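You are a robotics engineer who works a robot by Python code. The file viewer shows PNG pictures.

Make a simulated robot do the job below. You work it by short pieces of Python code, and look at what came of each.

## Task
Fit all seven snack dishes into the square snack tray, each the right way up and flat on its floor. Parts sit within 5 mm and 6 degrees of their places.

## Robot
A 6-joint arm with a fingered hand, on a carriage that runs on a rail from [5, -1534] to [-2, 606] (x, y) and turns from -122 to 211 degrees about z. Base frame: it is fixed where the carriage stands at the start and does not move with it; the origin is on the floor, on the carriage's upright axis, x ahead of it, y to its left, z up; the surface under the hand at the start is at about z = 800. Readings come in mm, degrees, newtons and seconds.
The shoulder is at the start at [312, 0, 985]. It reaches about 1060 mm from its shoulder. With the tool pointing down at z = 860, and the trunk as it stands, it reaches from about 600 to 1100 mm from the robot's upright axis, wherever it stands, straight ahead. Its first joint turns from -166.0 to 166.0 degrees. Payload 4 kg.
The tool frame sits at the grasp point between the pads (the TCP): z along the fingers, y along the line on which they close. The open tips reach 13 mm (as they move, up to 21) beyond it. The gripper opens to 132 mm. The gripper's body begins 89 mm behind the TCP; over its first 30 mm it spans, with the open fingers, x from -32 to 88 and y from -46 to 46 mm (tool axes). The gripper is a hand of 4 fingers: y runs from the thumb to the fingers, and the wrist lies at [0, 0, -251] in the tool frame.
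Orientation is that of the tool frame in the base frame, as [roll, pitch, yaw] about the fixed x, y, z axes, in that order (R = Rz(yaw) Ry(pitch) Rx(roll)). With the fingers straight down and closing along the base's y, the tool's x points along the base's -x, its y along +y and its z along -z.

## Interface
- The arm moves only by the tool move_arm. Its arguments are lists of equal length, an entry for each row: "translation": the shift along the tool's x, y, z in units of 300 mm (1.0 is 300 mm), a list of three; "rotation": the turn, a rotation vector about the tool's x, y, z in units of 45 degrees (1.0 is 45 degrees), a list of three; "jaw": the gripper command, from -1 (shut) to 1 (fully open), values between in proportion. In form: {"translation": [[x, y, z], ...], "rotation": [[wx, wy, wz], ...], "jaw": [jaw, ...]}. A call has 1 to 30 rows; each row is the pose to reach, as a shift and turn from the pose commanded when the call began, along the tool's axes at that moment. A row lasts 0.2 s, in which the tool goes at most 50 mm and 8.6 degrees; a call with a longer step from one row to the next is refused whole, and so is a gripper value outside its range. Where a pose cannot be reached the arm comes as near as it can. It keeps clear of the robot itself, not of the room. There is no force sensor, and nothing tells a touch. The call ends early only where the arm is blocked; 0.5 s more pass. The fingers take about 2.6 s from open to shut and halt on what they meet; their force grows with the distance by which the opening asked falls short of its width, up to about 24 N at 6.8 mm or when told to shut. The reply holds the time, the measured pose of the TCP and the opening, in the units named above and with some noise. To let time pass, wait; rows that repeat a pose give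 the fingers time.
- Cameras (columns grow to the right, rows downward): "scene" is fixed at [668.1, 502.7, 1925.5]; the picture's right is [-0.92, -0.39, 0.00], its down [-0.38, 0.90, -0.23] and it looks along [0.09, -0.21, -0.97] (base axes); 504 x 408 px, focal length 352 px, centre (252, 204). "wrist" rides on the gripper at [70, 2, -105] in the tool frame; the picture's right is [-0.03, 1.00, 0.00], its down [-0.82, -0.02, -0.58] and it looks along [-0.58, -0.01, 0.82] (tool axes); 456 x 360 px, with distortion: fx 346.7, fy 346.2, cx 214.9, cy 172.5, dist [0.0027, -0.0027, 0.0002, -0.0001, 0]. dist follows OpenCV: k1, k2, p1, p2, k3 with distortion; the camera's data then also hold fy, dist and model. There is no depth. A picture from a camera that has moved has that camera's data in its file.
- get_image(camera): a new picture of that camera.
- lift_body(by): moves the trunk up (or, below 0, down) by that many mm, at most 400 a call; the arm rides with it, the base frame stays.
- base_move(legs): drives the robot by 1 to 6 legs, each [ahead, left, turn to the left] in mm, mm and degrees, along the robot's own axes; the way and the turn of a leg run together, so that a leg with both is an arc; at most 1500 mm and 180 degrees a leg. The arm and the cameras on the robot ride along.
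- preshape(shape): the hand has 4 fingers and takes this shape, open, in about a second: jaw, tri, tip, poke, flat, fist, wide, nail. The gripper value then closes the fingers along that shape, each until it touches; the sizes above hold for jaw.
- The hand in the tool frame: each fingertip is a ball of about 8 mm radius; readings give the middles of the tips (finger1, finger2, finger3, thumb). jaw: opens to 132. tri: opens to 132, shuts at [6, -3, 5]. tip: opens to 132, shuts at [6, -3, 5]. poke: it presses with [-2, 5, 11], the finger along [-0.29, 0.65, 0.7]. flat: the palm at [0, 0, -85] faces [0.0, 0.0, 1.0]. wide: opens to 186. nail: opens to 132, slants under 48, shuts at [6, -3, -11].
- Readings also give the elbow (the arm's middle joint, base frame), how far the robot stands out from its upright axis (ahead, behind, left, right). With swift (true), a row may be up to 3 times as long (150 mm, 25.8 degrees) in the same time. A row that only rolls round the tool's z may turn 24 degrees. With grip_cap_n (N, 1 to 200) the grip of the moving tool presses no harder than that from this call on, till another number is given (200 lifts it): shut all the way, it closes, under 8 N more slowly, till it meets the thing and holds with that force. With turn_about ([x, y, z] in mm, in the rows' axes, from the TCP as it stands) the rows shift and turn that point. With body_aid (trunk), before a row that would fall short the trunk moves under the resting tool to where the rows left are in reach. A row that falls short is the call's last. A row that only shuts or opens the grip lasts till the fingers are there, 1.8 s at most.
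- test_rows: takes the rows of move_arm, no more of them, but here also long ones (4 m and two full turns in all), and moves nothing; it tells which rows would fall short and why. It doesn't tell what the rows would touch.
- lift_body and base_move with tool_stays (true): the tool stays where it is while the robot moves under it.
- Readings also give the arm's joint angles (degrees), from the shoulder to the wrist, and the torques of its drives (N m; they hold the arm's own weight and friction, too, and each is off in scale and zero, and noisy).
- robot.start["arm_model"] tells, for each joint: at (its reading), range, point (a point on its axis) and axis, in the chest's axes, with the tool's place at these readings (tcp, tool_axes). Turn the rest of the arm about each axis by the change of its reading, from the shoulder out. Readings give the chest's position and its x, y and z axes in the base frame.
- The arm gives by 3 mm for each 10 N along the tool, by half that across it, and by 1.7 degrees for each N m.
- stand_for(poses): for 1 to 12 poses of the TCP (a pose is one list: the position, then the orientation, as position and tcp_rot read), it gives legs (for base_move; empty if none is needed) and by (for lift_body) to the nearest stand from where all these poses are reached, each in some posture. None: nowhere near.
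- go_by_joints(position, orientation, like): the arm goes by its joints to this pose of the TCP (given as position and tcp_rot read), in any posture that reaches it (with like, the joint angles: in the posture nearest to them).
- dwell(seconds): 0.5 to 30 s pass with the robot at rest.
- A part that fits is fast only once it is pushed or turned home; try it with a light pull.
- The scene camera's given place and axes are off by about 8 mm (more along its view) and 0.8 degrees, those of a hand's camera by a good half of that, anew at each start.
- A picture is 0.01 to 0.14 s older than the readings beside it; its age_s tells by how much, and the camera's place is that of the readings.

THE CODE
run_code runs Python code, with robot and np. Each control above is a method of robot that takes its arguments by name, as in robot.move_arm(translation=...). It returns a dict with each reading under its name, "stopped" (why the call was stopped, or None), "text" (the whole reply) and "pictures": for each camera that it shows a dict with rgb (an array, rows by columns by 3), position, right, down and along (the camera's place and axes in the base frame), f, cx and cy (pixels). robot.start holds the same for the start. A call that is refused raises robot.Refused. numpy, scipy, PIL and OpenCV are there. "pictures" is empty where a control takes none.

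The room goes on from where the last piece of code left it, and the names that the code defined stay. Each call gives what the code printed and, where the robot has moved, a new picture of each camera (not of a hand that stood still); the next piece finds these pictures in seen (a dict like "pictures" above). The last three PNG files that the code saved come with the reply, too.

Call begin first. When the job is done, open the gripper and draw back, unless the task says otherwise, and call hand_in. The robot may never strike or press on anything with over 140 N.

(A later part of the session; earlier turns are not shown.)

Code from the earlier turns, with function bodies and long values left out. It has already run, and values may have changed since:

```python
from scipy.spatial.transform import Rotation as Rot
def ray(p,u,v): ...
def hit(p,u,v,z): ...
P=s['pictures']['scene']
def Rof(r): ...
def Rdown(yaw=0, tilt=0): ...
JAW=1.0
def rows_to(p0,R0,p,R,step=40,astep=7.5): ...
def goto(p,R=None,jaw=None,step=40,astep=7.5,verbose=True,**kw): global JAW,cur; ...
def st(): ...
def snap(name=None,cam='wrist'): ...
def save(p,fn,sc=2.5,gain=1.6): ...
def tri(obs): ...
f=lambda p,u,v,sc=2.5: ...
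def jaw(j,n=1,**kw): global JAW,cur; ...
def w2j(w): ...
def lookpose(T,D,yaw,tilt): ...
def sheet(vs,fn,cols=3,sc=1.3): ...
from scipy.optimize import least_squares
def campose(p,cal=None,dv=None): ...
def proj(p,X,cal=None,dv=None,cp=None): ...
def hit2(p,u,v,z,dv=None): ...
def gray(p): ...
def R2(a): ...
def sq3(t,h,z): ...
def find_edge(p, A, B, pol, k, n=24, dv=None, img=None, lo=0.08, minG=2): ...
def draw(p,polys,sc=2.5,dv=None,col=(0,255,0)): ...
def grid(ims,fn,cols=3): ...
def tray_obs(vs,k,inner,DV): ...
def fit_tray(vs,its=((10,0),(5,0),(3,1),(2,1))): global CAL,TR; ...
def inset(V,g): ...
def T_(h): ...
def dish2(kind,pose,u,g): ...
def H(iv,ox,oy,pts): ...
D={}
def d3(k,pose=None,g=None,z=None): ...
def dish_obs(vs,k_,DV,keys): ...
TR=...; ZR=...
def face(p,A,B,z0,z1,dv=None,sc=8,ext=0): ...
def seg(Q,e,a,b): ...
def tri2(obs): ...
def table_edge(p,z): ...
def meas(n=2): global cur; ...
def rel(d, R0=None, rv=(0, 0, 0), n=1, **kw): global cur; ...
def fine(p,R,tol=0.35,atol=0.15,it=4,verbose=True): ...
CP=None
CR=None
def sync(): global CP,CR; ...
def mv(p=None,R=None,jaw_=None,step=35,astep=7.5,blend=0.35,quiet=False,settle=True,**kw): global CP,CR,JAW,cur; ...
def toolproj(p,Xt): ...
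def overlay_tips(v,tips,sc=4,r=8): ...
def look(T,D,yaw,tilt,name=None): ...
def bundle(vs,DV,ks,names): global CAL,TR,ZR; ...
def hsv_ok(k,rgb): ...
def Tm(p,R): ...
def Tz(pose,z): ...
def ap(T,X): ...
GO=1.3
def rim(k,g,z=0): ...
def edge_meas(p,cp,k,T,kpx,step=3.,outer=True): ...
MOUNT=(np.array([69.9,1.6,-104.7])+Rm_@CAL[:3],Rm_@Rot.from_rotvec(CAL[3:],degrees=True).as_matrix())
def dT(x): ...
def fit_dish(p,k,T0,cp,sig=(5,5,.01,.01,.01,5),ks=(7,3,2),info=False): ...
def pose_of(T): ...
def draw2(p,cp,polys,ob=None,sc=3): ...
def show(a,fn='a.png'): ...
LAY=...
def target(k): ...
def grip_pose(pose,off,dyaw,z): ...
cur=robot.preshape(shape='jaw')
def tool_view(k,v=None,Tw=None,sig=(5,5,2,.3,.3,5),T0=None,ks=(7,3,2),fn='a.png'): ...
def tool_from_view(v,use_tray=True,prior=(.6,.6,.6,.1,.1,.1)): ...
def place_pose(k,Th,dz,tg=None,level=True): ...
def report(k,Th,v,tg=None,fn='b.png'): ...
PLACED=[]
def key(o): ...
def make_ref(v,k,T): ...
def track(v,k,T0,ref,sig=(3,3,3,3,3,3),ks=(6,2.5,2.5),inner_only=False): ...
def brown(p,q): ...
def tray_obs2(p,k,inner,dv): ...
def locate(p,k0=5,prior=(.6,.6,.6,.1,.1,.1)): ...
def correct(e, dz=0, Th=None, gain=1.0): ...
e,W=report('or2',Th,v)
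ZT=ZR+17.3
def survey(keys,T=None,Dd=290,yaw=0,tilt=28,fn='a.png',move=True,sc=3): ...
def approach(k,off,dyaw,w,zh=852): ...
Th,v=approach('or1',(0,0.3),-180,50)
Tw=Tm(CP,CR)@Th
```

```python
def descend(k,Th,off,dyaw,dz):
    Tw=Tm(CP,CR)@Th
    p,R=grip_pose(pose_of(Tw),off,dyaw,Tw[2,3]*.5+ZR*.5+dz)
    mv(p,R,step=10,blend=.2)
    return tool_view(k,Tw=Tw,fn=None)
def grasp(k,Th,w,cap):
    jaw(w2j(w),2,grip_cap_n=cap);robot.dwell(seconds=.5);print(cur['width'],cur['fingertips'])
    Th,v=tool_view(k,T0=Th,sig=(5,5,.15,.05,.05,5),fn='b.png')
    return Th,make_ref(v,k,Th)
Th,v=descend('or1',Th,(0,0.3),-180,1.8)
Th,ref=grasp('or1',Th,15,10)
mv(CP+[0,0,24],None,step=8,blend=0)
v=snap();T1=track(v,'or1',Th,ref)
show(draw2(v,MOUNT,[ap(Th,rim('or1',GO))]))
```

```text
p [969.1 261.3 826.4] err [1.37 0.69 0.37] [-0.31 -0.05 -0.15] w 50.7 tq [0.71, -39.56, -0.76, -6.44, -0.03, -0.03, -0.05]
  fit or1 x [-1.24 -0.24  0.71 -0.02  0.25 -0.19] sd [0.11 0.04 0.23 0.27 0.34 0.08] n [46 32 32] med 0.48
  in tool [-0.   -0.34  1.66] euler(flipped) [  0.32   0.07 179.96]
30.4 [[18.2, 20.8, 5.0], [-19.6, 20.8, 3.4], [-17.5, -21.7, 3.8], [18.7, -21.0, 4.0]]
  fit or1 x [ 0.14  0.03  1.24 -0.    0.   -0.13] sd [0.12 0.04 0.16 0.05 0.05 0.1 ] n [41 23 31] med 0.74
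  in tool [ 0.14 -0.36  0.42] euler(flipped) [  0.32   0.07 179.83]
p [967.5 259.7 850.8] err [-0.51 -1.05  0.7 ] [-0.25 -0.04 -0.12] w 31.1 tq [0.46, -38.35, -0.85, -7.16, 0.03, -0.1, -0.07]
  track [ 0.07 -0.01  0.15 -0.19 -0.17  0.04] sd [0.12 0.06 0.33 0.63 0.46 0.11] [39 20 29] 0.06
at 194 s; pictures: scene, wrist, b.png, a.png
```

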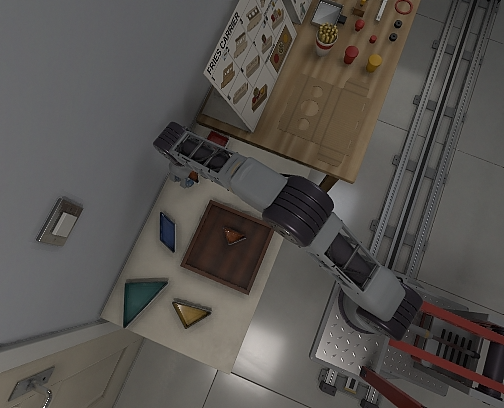

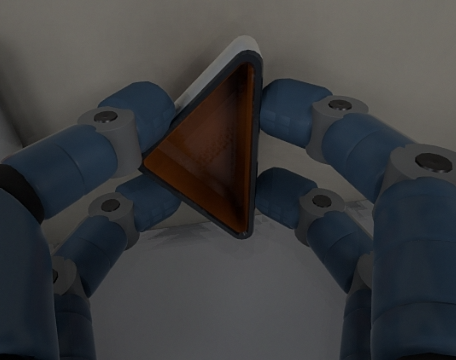

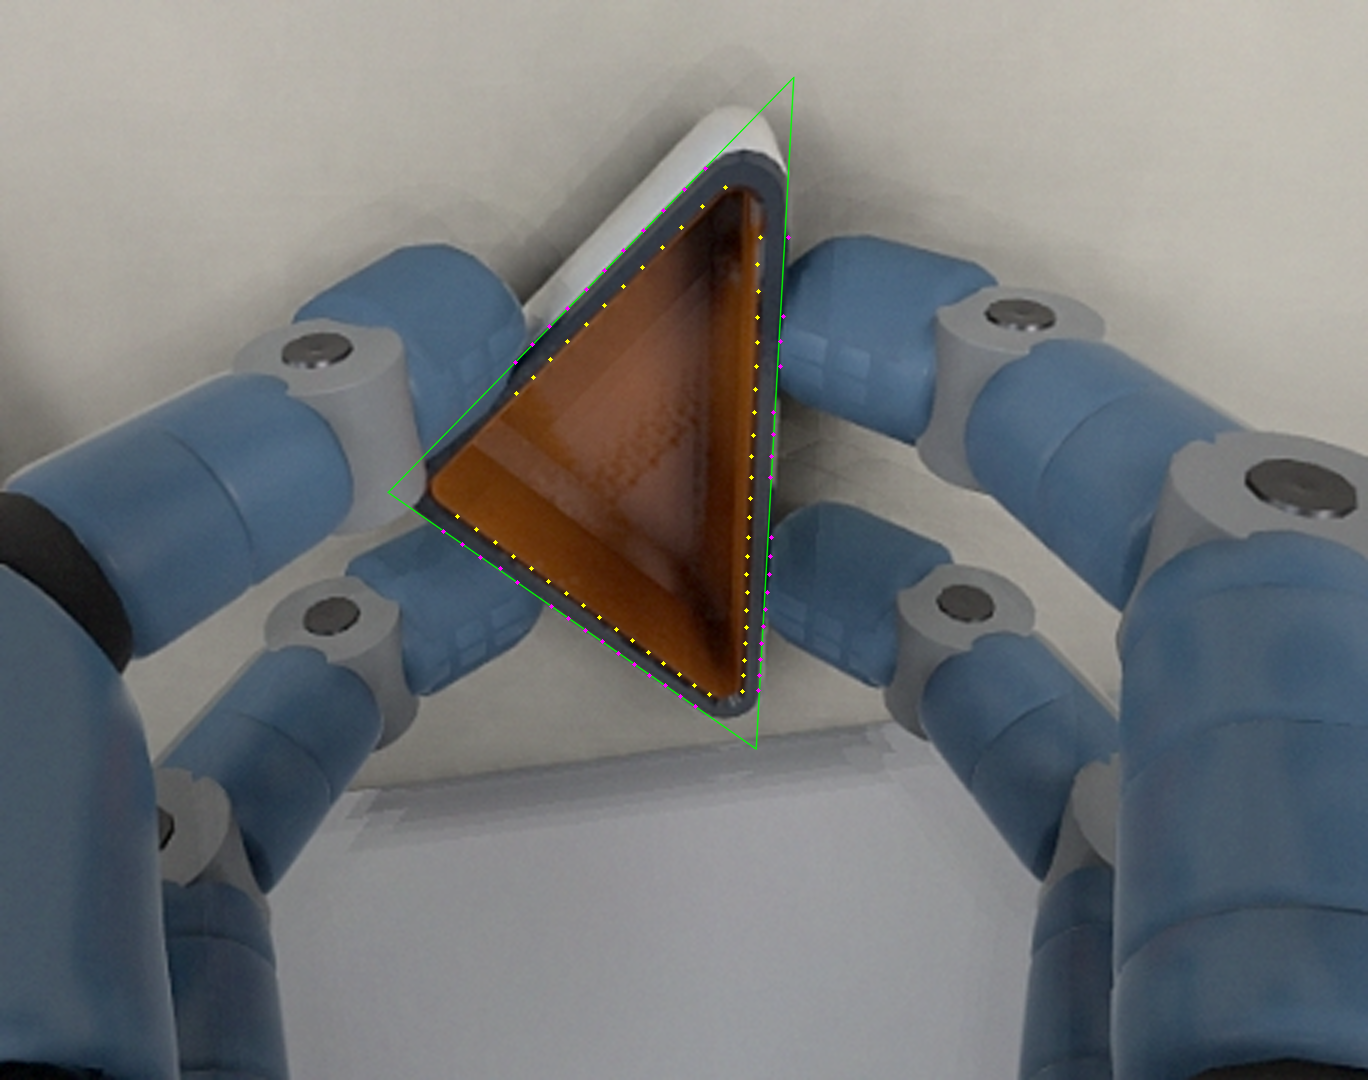

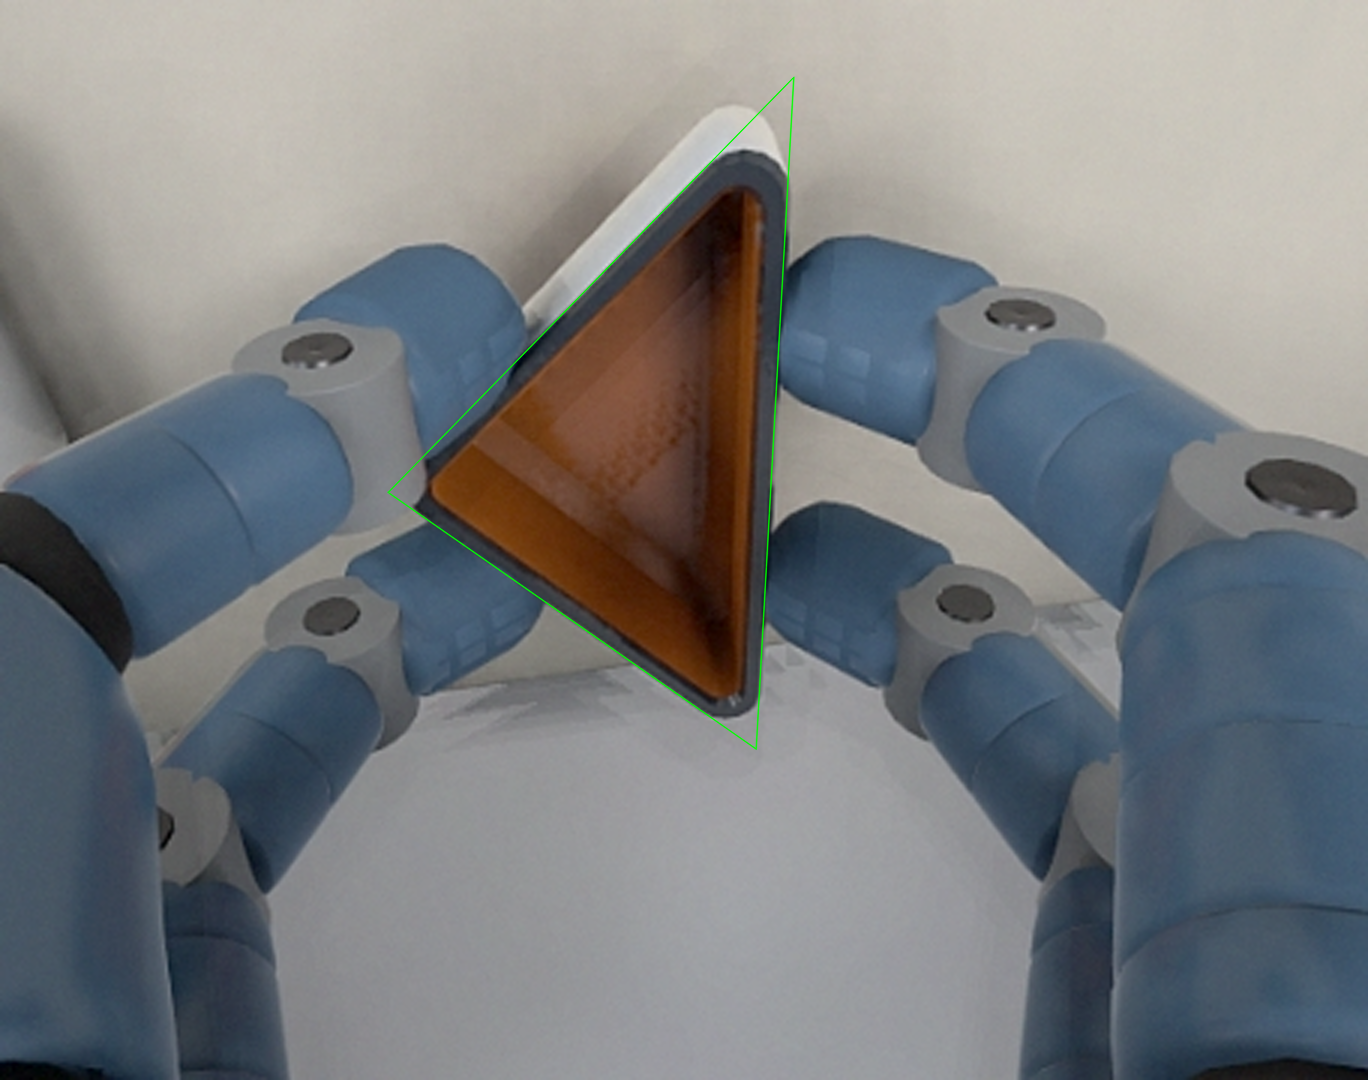

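```python
def tq(): return cur['joint torques'][1]
def align(k,Th,dz,tg=None,n=3,tol=.35,ref=None):
    for i in range(n+1):
        v=snap()
        if ref is not None and i==0: track(v,k,Th,ref)
        e,W=report(k,Th,v,tg);ez=W[2,3]-ZT-dz
        if i==n or(np.abs(e[:2]).max()<tol and abs(e[2])<.25 and abs(ez)<.8): break
        mv(*correct(e,-ez,Th,.9),blend=0)
    return e,W
mv(CP+[0,0,45],None)
mv([880,330,895],None)
p,R=place_pose('or1',Th,55);mv(p,R,blend=.5)
p,R=place_pose('or1',Th,16);mv(p,R,step=15)
e,W=align('or1',Th,15,ref=ref)
```

```text
p [967.3 261.3 896. ] err [-0.71  0.55  0.9 ] [-0.25 -0.04 -0.12] w 31.1 tq [1.01, -38.26, -0.81, -7.44, 0.03, -0.12, -0.05]
p [881.3 331.2 894.2] err [ 1.3  1.2 -0.8] [ 0.23 -0.09 -0.08] w 30.7 tq [1.03, -31.24, -0.83, -6.92, 0.04, 0.01, -0.02]
p [846.6 472.9 897.4] err [-0.87 -0.37  0.27] [0.23 0.02 0.47] w 30.5 tq [0.78, -29.07, -0.73, -6.51, 0.04, -0.13, -0.05]
p [847.9 472.6 858.2] err [ 0.43 -0.67  0.07] [-0.27 -0.28  0.07] w 30.5 tq [0.9, -30.12, -0.96, -6.19, 0.05, -0.12, -0.03]
  track [ 0.06  0.11  0.61 -0.81 -0.85  0.37] sd [0.21 0.08 0.52 0.86 0.73 0.1 ] [37  5 16] 0.12
  locate [-0.33 -0.53  0.29  0.06  0.07  0.04] [(0, 0, 44), (0, 3, 35), (1, 0, 33), (1, 3, 30)] 0.12
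  dish err [-0.65 -0.79 -0.04] z above seat 15.57 tilt [-0.32  0.28] tool [846.81 472.48 857.71]
p [847.9 472.1 856.7] err [-0.31 -1.64 -0.89] [-0.17 -0.18  0.01] w 30.5 tq [0.65, -29.44, -0.6, -6.02, 0.0, -0.06, -0.03]
  locate [ 0.98 -0.13  0.1   0.02  0.11  0.11] [(0, 0, 45), (0, 3, 30), (1, 0, 32), (1, 3, 29)] 0.13
  dish err [-0.15 -0.36 -0.04] z above seat 14.98 tilt [-0.32  0.3 ] tool [847.32 472.91 857.11]
p [847.9 472.1 856.7] err [-0.44 -1.97 -0.91] [-0.17 -0.18 -0.03] w 30.5 tq [1.01, -29.87, -0.65, -6.13, -0.01, -0.08, 0.0]
  locate [ 0.96 -0.18  0.1   0.02  0.12  0.12] [(0, 0, 45), (0, 3, 31), (1, 0, 33), (1, 3, 29)] 0.13
  dish err [-0.14 -0.32 -0.03] z above seat 14.95 tilt [-0.33  0.3 ] tool [847.33 472.95 857.09]
at 204 s; pictures: scene, wrist, b.png
```

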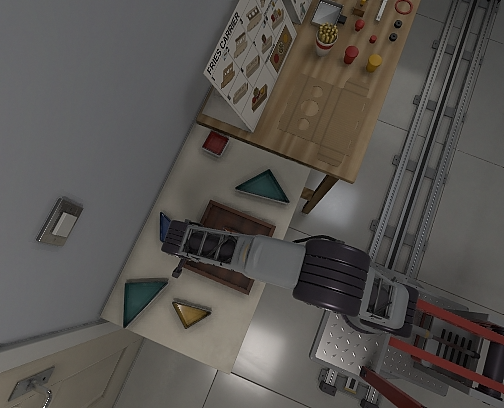

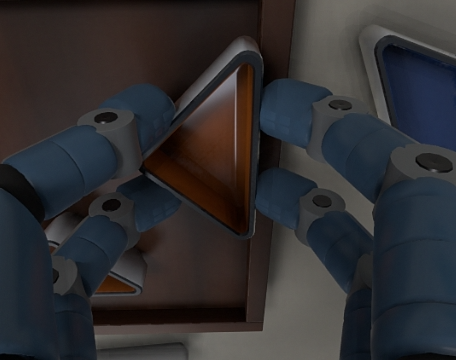

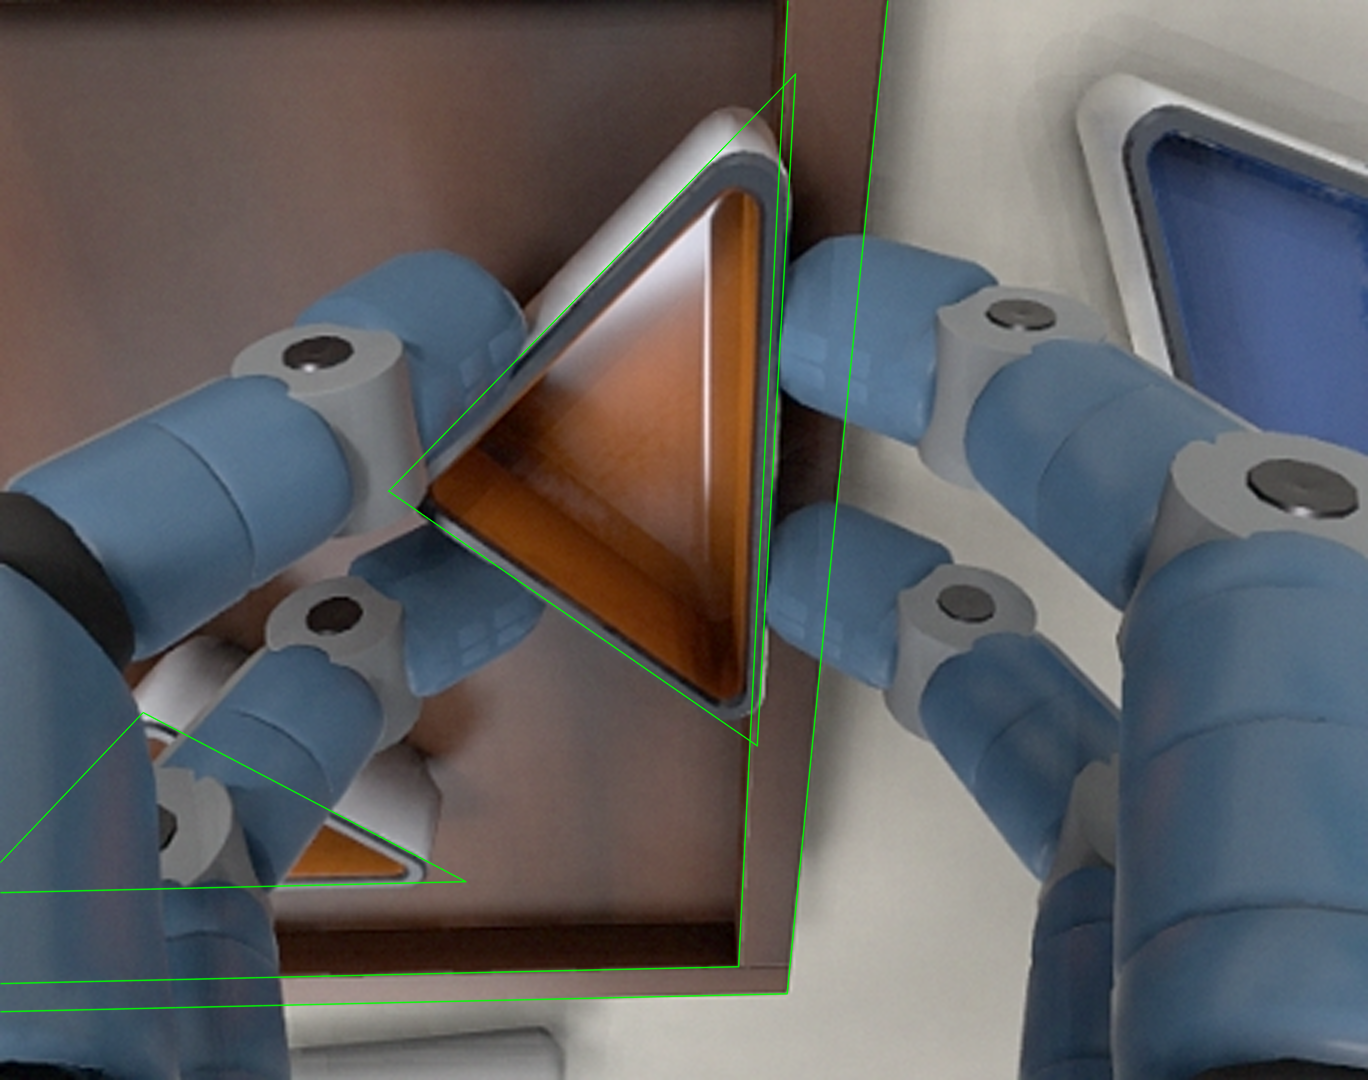

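```python
def lower(k,Th,z0,zmin=-1.5,thr=1.3,step=1.):
    base=[tq()];z=z0
    while z>zmin:
        mv(CP+[0,0,-step],None,blend=0,quiet=True);z-=step
        print('   dz',round(z,1),'read z',cur['position'][2],'tq',cur['joint torques'],cur['width'])
        if tq()-np.mean(base)>thr: break
        base.append(tq())
    v=snap();return report(k,Th,v),v
mv(CP+[0,0,-10],None,step=4,blend=0)
e,W=align('or1',Th,5)
(e,W),v=lower('or1',Th,W[2,3]-ZT);track(v,'or1',Th,ref)
```

```text
p [847.5 474.4 845.9] err [-0.84  0.33 -1.71] [-0.17 -0.18 -0.03] w 30.5 tq [0.67, -30.43, -0.75, -5.83, 0.03, -0.09, -0.02]
  locate [-0.1  -0.36  0.08  0.05  0.11 -0.02] [(0, 0, 48), (0, 3, 17), (1, 0, 37), (1, 3, 24)] 0.1
  dish err [ 0.49 -0.21 -0.02] z above seat 4.38 tilt [-0.26  0.23] tool [847.96 473.06 846.52]
p [847.5 473.2 848.9] err [-0.4  -1.06  0.67] [-0.17 -0.18 -0.05] w 30.5 tq [0.83, -29.91, -1.01, -6.2, 0.04, -0.09, -0.1]
  locate [-1.13 -0.96  0.18  0.04  0.13  0.  ] [(0, 0, 47), (0, 3, 16), (1, 0, 36), (1, 3, 21)] 0.12
  dish err [-0.46 -0.33 -0.05] z above seat 5.22 tilt [-0.26  0.21] tool [847.01 472.94 847.36]
p [848.3 473.4 846.6] err [-0.01 -1.16 -1.41] [-0.17 -0.18 -0.09] w 30.5 tq [0.71, -30.07, -0.55, -6.04, 0.0, -0.05, -0.07]
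  locate [ 0.59 -0.34  0.08  0.06  0.19  0.04] [(0, 0, 47), (0, 3, 16), (1, 0, 36), (1, 3, 31)] 0.12
  dish err [-0.03  0.24 -0.04] z above seat 4.66 tilt [-0.37  0.29] tool [847.44 473.51 846.8 ]
   dz 3.7 read z 846.7 tq [0.42, -30.13, -0.75, -5.95, -0.02, -0.16, -0.05] 30.5
   dz 2.7 read z 846.7 tq [0.92, -30.27, -0.63, -6.17, 0.0, -0.07, -0.02] 29.1
   dz 1.7 read z 844.9 tq [0.59, -30.66, -1.06, -6.05, 0.02, -0.08, -0.06] 29.1
   dz 0.7 read z 843.8 tq [1.05, -29.06, -0.93, -5.49, -0.01, -0.04, -0.08] 29.2
   dz -0.3 read z 843.8 tq [0.52, -29.05, -0.65, -5.56, -0.04, -0.02, -0.03] 29.2
   dz -1.3 read z 843.4 tq [0.48, -27.19, -0.64, -4.26, 0.05, 0.11, 0.03] 30.8
  locate [ 0.28 -0.39  0.04  0.07  0.13 -0.01] [(0, 0, 49), (0, 3, 15), (1, 0, 38), (1, 3, 23)] 0.12
  dish err [ 0.5  -0.38  0.02] z above seat 0.63 tilt [-0.52  0.18] tool [847.97 472.89 842.77]
  track [-0.05 -0.1   0.37  0.27 -0.91  0.05] sd [0.2  0.08 0.46 0.82 0.64 0.12] [33  5 16] 0.1
at 213 s; pictures: scene, wrist, b.png
```

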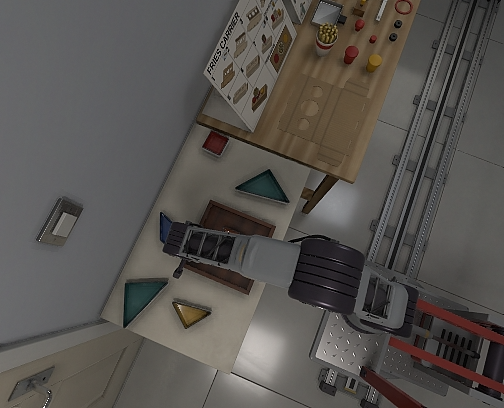

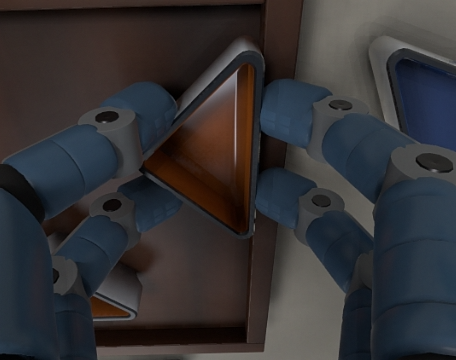

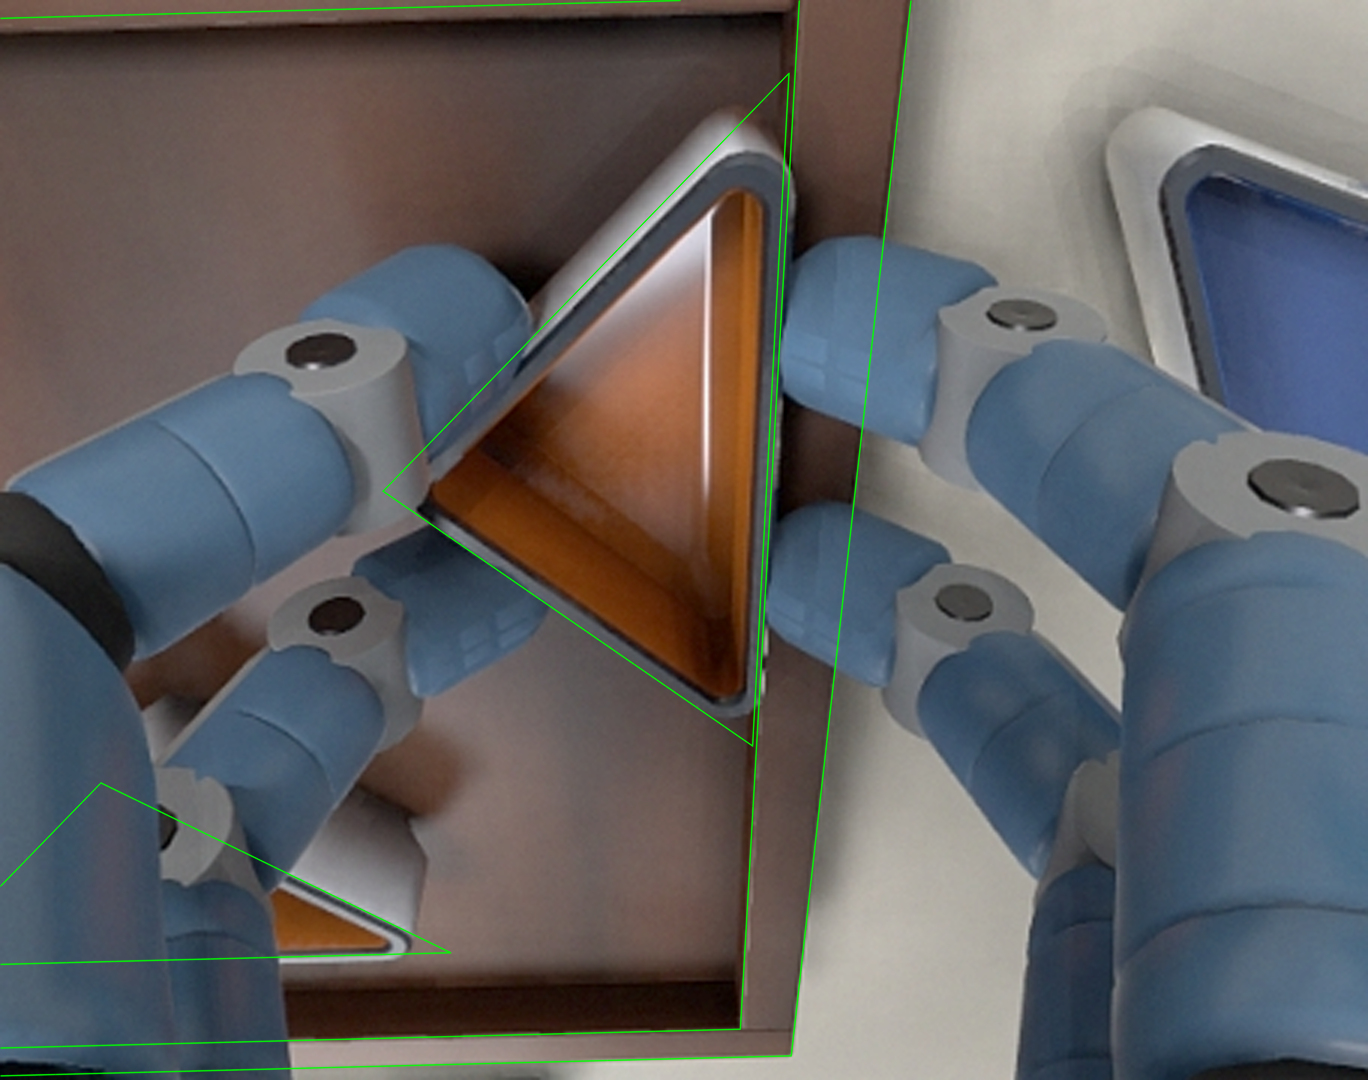

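```python
mv(CP+[0,0,2.2],None,blend=0)
jaw(w2j(41),2);print(cur['width'])
mv(CP+[0,0,40],None,step=10,blend=.3)
PLACED.append('or1');D['or1']=target('or1')
mv([800,440,930],Rdown(-45,10),quiet=True)
v,cp=survey(PLACED)
```

```text
p [847.5 473.4 844. ] err [-0.81 -1.16 -0.21] [-0.18 -0.08 -0.09] w 29.5 tq [0.59, -30.38, -0.5, -6.17, 0.03, -0.06, -0.04]
41.7
p [848.5 473.6 884.8] err [ 0.19 -0.96  0.59] [-0.18 -0.08 -0.09] w 41.9 tq [0.9, -28.47, -1.15, -6.39, 0.04, -0.13, -0.09]
locate [-0.48 -0.46 -0.14 -0.1  -0.04  0.07] 0.11
or2 err [ 0.27 -0.12  0.04] free z -2.2 91
or1 err [ 0.28  0.21 -0.13] free z -5.0 109
at 223 s; pictures: scene, wrist, a.png
```

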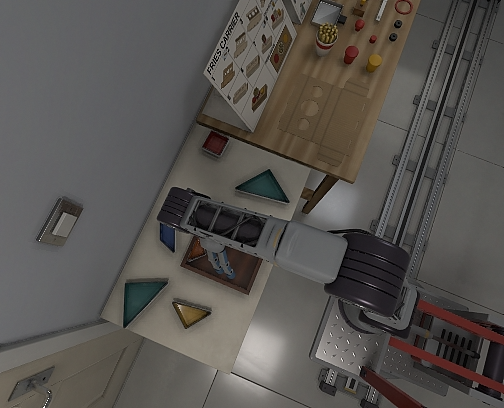

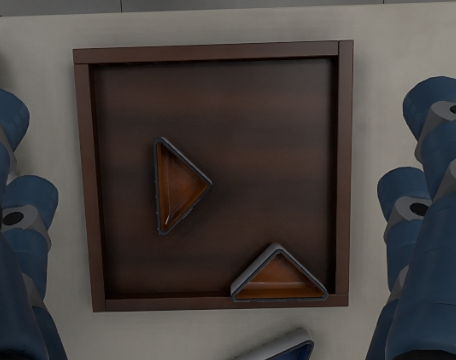

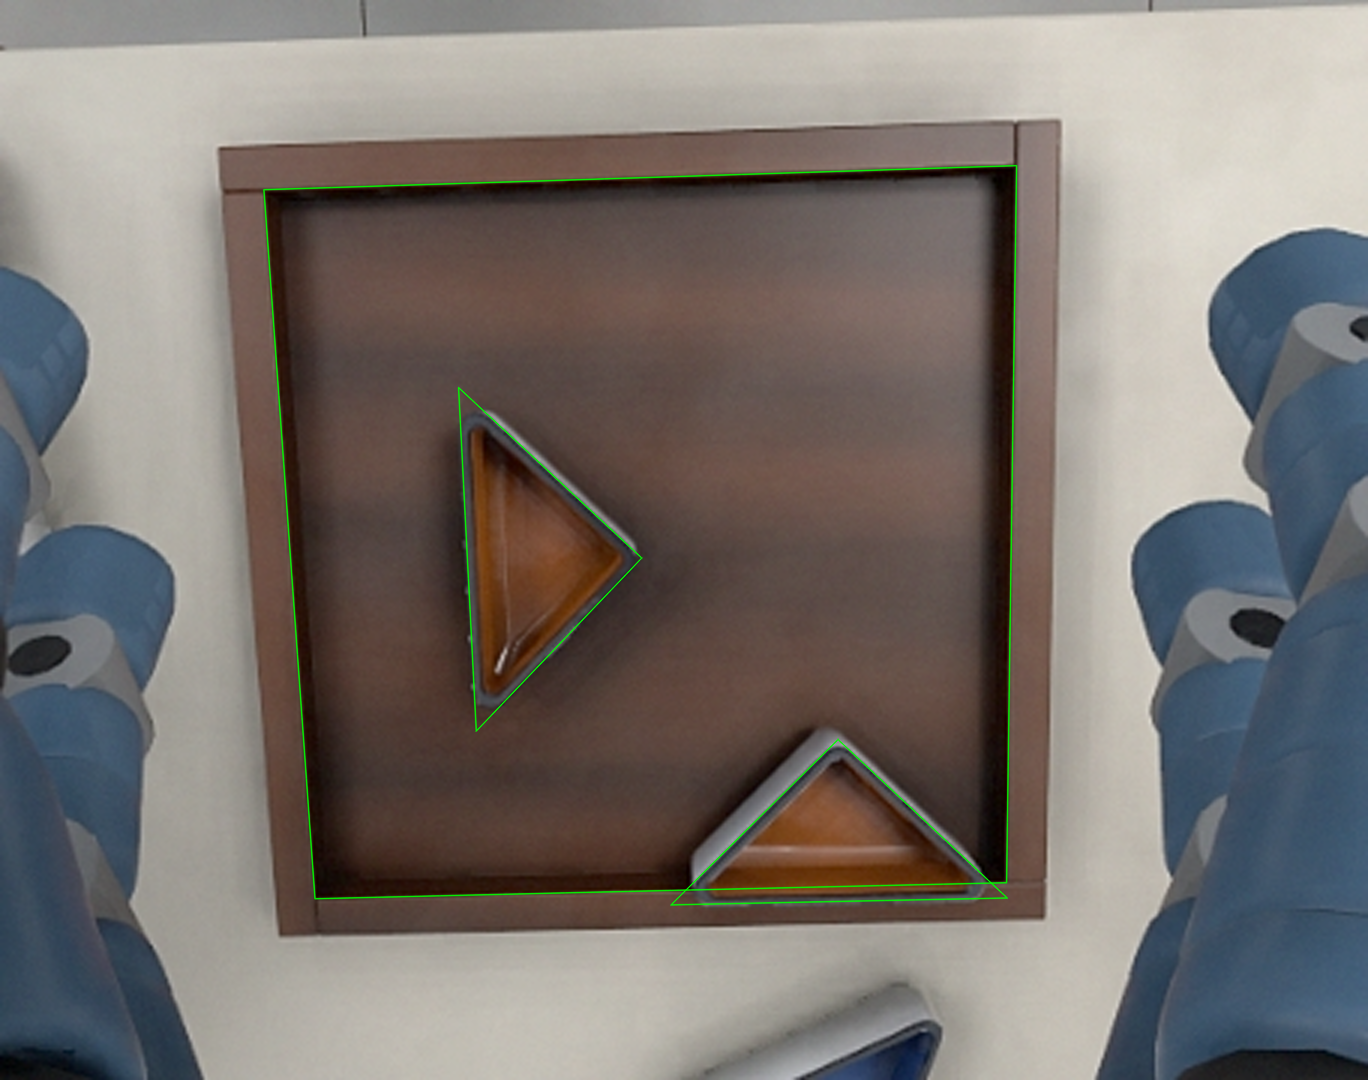

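```python
LAY['red']=(1,0,-45)
mv([860,260,930],Rdown(-94,0),w2j(86),blend=.6)
Th,v=approach('red',(0,0),-90,86,zh=856)
Tw=Tm(CP,CR)@Th;print(pose_of(Tw),Tw[2,3],cur['joint angles'])
```

```text
p [859.6 258.4 930.2] err [-0.4 -1.6  0.2] [0.01 0.1  0.3 ] w 83.5 tq [0.72, -30.32, -0.27, -6.51, 0.04, -0.04, -0.05]
p [942.3 129.3 904.1] err [ 2.08 -0.18 -0.9 ] [-0.01 -0.2  -0.13] w 83.5 tq [0.72, -39.77, -0.75, -7.18, 0.01, -0.1, -0.03]
p [941.1 129.9 857.3] err [0.88 0.42 1.3 ] [-0.01 -0.2  -0.13] w 83.5 tq [0.78, -39.83, -0.78, -6.71, 0.02, -0.1, -0.07]
  fit red x [ 0.73 -1.73  0.2   0.01  0.09 -0.07] sd [0.04 0.05 0.09 0.15 0.26 0.08] n [35 36 36 30] med 0.32
  in tool [-2.2  -0.22 32.69] euler(flipped) [ 0.01  0.29 90.05]
[940.24 127.46  -4.07] 823.8316691549687 [24.9, 47.4, 0.0, 69.5, 0.1, 62.9, -20.5]
at 230 s; pictures: scene, wrist, a.png
```

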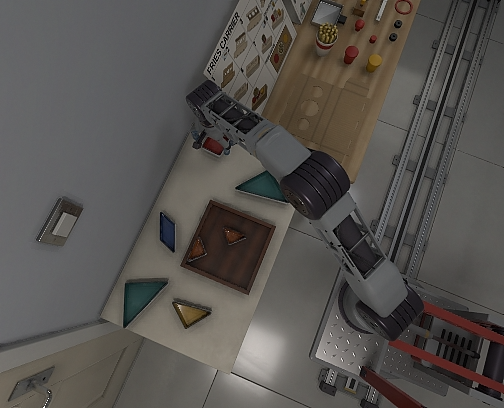

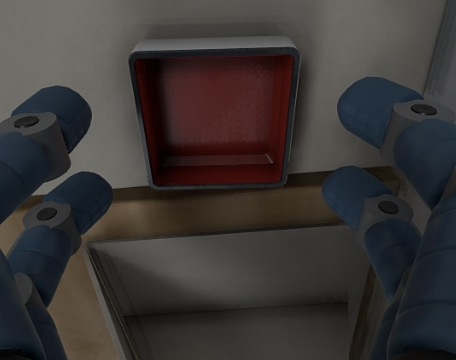

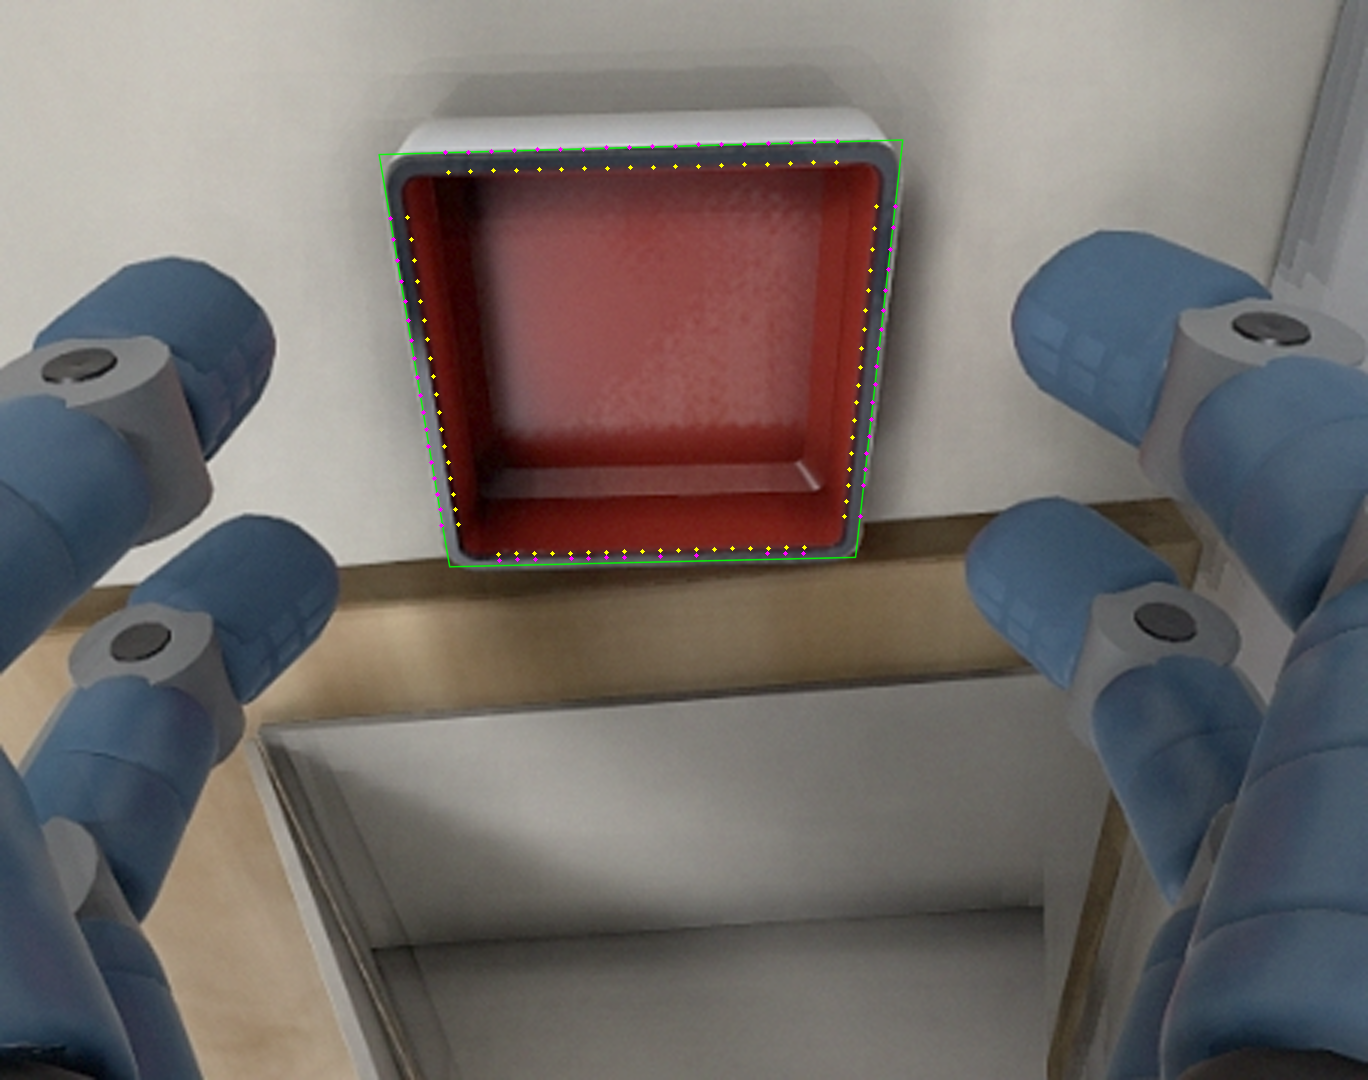

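```python
Th,v=descend('red',Th,(0,-3),-90,1.5)
Th,ref=grasp('red',Th,50,12)
mv(CP+[0,0,24],None,step=8,blend=0)
v=snap();T1=track(v,'red',Th,ref)
mv(CP+[0,0,45],None)
mv([870,250,900],None)
p,R=place_pose('red',Th,58);mv(p,R,blend=.5)
p,R=place_pose('red',Th,30);mv(p,R,step=15)
e,W=align('red',Th,29,ref=ref)
```

```text
p [939.4 125.2 825.4] err [-0.63  0.73 -0.22] [-0.01 -0.2  -0.13] w 83.5 tq [0.67, -40.26, -0.8, -6.7, 0.03, -0.08, -0.09]
  fit red x [ 0.48  1.57 -0.23  0.07 -0.08 -0.16] sd [0.05 0.05 0.1  0.13 0.24 0.09] n [35 36 22 29] med 0.61
  in tool [3.89 1.14 1.8 ] euler(flipped) [ 0.07  0.33 89.97]
63.0 [[17.9, 39.5, 5.8], [-17.3, 40.4, 5.3], [-17.4, -40.0, 5.0], [17.7, -39.1, 4.9]]
  fit red x [-0.67  0.06  0.33 -0.04 -0.01  0.07] sd [0.04 0.05 0.1  0.11 0.05 0.1 ] n [32 34 20 27] med 0.76
  in tool [3.95 0.48 1.47] euler(flipped) [ 0.04  0.33 90.04]
p [940.2 124.3 850. ] err [ 0.3  -0.32  0.42] [-0.01 -0.16 -0.1 ] w 63.0 tq [1.06, -40.31, -0.59, -7.26, 0.01, -0.08, -0.04]
  track [ 0.04 -0.01 -0.07 -0.19 -0.01  0.  ] sd [0.04 0.04 0.07 0.08 0.17 0.06] [32 32 20 25] 0.06
p [938.4 126.5 896.3] err [-1.5   1.88  1.72] [-0.01 -0.16 -0.1 ] w 63.0 tq [0.67, -39.54, -0.94, -7.21, -0.02, -0.13, -0.04]
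p [867.5 249.  899.1] err [-2.5 -1.  -0.9] [-0.   -0.   -0.07] w 63.0 tq [0.64, -33.17, -1.06, -7.12, 0.03, -0.05, -0.07]
p [809.  420.  903.5] err [-1.79 -0.87  2.32] [0.11 0.21 0.18] w 62.9 tq [1.08, -25.14, -0.72, -6.6, 0.03, -0.23, -0.11]
p [810.6 420.4 872.3] err [-0.19 -0.47 -0.88] [0.11 0.21 0.18] w 62.9 tq [1.02, -27.21, -0.49, -6.33, 0.01, -0.07, -0.06]
  track [ 0.14 -0.05 -0.15 -0.3  -0.32  0.13] sd [0.05 0.05 0.1  0.11 0.2  0.08] [27 34 20 26] 0.15
  locate [-0.04 -0.45  0.06 -0.02 -0.   -0.03] [(0, 0, 20), (0, 2, 29), (0, 3, 50), (1, 2, 24), (1, 3, 19)] 0.08
  dish err [-1.06 -0.58  0.11] z above seat 29.18 tilt [-0.12  0.26] tool [809.74 420.28 872.37]
p [811.  421.5 873.1] err [-0.67  0.27  0.41] [0.07 0.13 0.22] w 62.9 tq [0.7, -27.64, -0.65, -5.88, 0.04, -0.13, -0.04]
  locate [-0.13 -0.75 -0.1  -0.01 -0.02  0.02] [(0, 0, 18), (0, 2, 28), (0, 3, 49), (1, 2, 26), (1, 3, 24)] 0.07
  dish err [0.37 0.24 0.15] z above seat 28.65 tilt [-0.21  0.16] tool [811.17 421.1  871.84]
p [811.6 421.4 873. ] err [ 0.27  0.38 -0.04] [ 0.07 -0.01 -0.15] w 62.9 tq [0.57, -26.69, -0.45, -6.26, -0.02, -0.14, -0.04]
  locate [-0.06  0.07 -0.18 -0.1   0.01 -0.01] [(0, 2, 29), (0, 3, 49), (1, 2, 29), (1, 3, 30)] 0.07
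  dish err [ 0.31  0.28 -0.34] z above seat 29.39 tilt [-0.22  0.11] tool [811.1  421.17 872.59]
p [810.4 420.8 872.5] err [-0.66  0.05 -0.15] [0.   0.2  0.05] w 62.9 tq [0.48, -27.03, -0.86, -6.08, 0.04, -0.09, -0.05]
  locate [ 0.04  0.12  0.37 -0.14  0.02 -0.05] [(0, 0, 19), (0, 2, 28), (0, 3, 49), (1, 2, 28), (1, 3, 21)] 0.06
  dish err [-0.59 -0.1   0.14] z above seat 29.16 tilt [-0.2   0.12] tool [810.22 420.76 872.35]
at 245 s; pictures: scene, wrist, b.png
```

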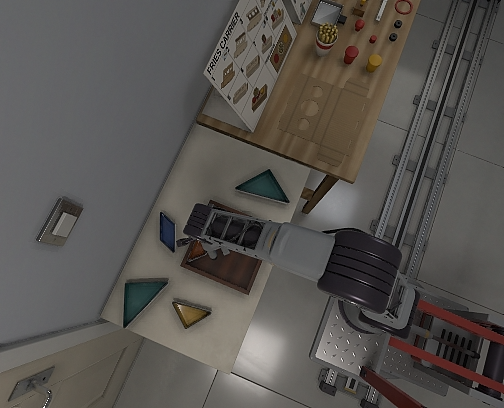

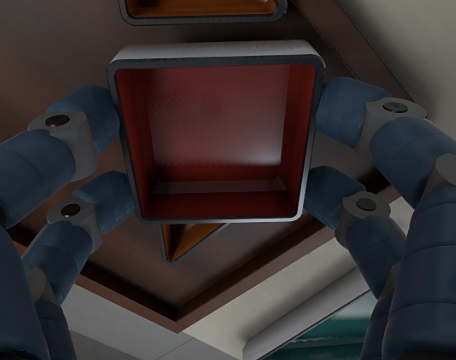

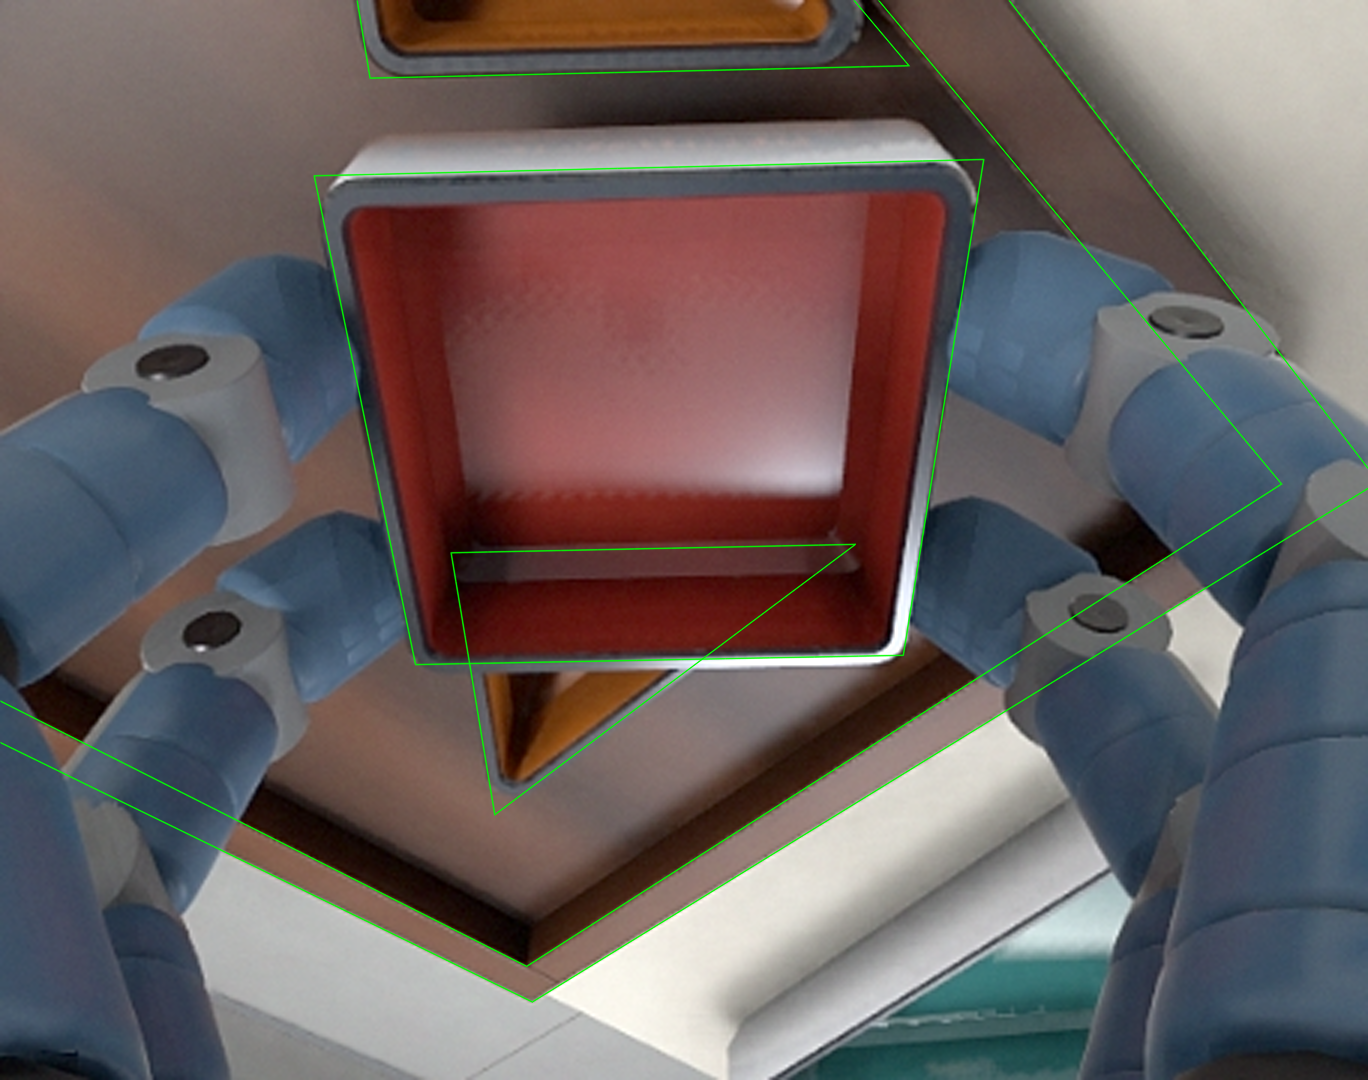

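```python
def sink(z0,z1,step=3,thr=1.8):
    base=[tq()];z=z0
    while z>z1+.01:
        d=min(step,z-z1);mv(CP+[0,0,-d],None,blend=0,quiet=True);z-=d
        print('   dz',round(z,1),'read',cur['position'],'tq',cur['joint torques'],cur['width'])
        if tq()-np.mean(base)>thr: raise RuntimeError('touch')
        base.append(tq())
mv(*correct(e*.6,0,Th),blend=0,quiet=True)
sink(29,5)
e,W=align('red',Th,5,ref=ref,n=2,tol=.45)
(e,W),v=lower('red',Th,W[2,3]-ZT,zmin=-.5,thr=1.1);track(v,'red',Th,ref)
```

```text
dz 26 read [813.7, 421.9, 868.7] tq [1.08, -27.84, -0.88, -6.04, -0.01, -0.13, -0.04] 62.9
   dz 23 read [812.2, 421.3, 865.1] tq [0.56, -27.25, -0.73, -6.01, 0.02, -0.11, -0.06] 62.9
   dz 20 read [810.1, 421.1, 863.3] tq [0.74, -27.58, -0.83, -6.29, 0.01, -0.09, -0.03] 62.9
   dz 17 read [812.4, 421.0, 860.9] tq [0.79, -27.62, -0.61, -6.04, 0.04, -0.15, -0.01] 62.9
   dz 14 read [812.2, 419.6, 856.0] tq [0.82, -28.21, -1.01, -6.09, -0.01, -0.07, -0.05] 62.9
   dz 11 read [812.3, 420.2, 854.3] tq [0.83, -28.17, -0.81, -5.94, 0.01, -0.1, -0.06] 62.9
   dz 8 read [811.9, 420.1, 849.8] tq [0.5, -27.84, -0.68, -5.91, 0.01, -0.13, -0.03] 62.9
   dz 5 read [812.6, 419.7, 849.7] tq [0.66, -28.07, -0.83, -5.84, 0.02, -0.1, -0.07] 62.9
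  track [ 0.06 -0.09 -0.21  0.27 -0.67  0.16] sd [0.04 0.05 0.09 0.1  0.21 0.09] [25 34 16 26] 0.16
  locate [ 0.1  -1.97  0.11  0.01  0.02 -0.04] [(0, 0, 14), (0, 2, 19), (0, 3, 43), (1, 2, 26), (1, 3, 29)] 0.08
  dish err [ 1.5  -0.29  0.15] z above seat 4.58 tilt [-0.22  0.12] tool [812.3  420.57 847.78]
p [812.1 419.5 848.6] err [ 2.05 -1.59 -0.47] [0.   0.2  0.26] w 62.9 tq [0.63, -27.74, -0.3, -6.24, 0.0, -0.1, -0.07]
  locate [-0.45 -0.72  0.1  -0.01 -0.05  0.01] [(0, 0, 21), (0, 2, 21), (0, 3, 44), (1, 2, 26), (1, 3, 31)] 0.11
  dish err [-0.21 -0.68  0.12] z above seat 4.9 tilt [-0.21  0.18] tool [810.59 420.18 848.09]
p [810.5 421.6 848.3] err [ 0.26 -0.1  -0.87] [ 0.    0.2  -0.13] w 62.9 tq [0.7, -27.63, -0.68, -5.92, 0.0, -0.08, -0.01]
  locate [-0.   -0.09 -0.35 -0.06 -0.    0.03] [(0, 0, 22), (0, 2, 21), (0, 3, 42), (1, 2, 24), (1, 3, 36)] 0.11
  dish err [-0.55  0.27 -0.38] z above seat 4.49 tilt [-0.26  0.18] tool [810.23 421.16 847.68]
   dz 3.5 read z 847.9 tq [0.99, -28.13, -0.98, -5.91, 0.01, -0.12, 0.01] 62.9
   dz 2.5 read z 847.4 tq [0.54, -27.85, -1.01, -5.91, 0.05, -0.13, -0.01] 62.9
   dz 1.5 read z 845.4 tq [0.7, -28.23, -1.09, -6.08, 0.03, -0.08, -0.06] 62.9
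   dz 0.5 read z 844.9 tq [0.95, -27.62, -0.87, -6.14, 0.0, -0.14, -0.06] 62.9
   dz -0.5 read z 843.0 tq [0.74, -28.03, -0.8, -5.84, -0.03, -0.1, -0.02] 62.9
  locate [ 0.42 -0.22 -0.58 -0.1   0.05 -0.04] [(0, 0, 21), (0, 2, 15), (0, 3, 38), (1, 2, 21), (1, 3, 32)] 0.1
  dish err [-0.52  0.27 -0.41] z above seat 0.15 tilt [-0.21  0.15] tool [810.26 421.16 843.35]
  track [ 0.05 -0.11 -0.22  0.29 -0.7   0.18] sd [0.04 0.05 0.08 0.1  0.22 0.09] [22 34 16 26] 0.15
at 262 s; pictures: scene, wrist, b.png
```

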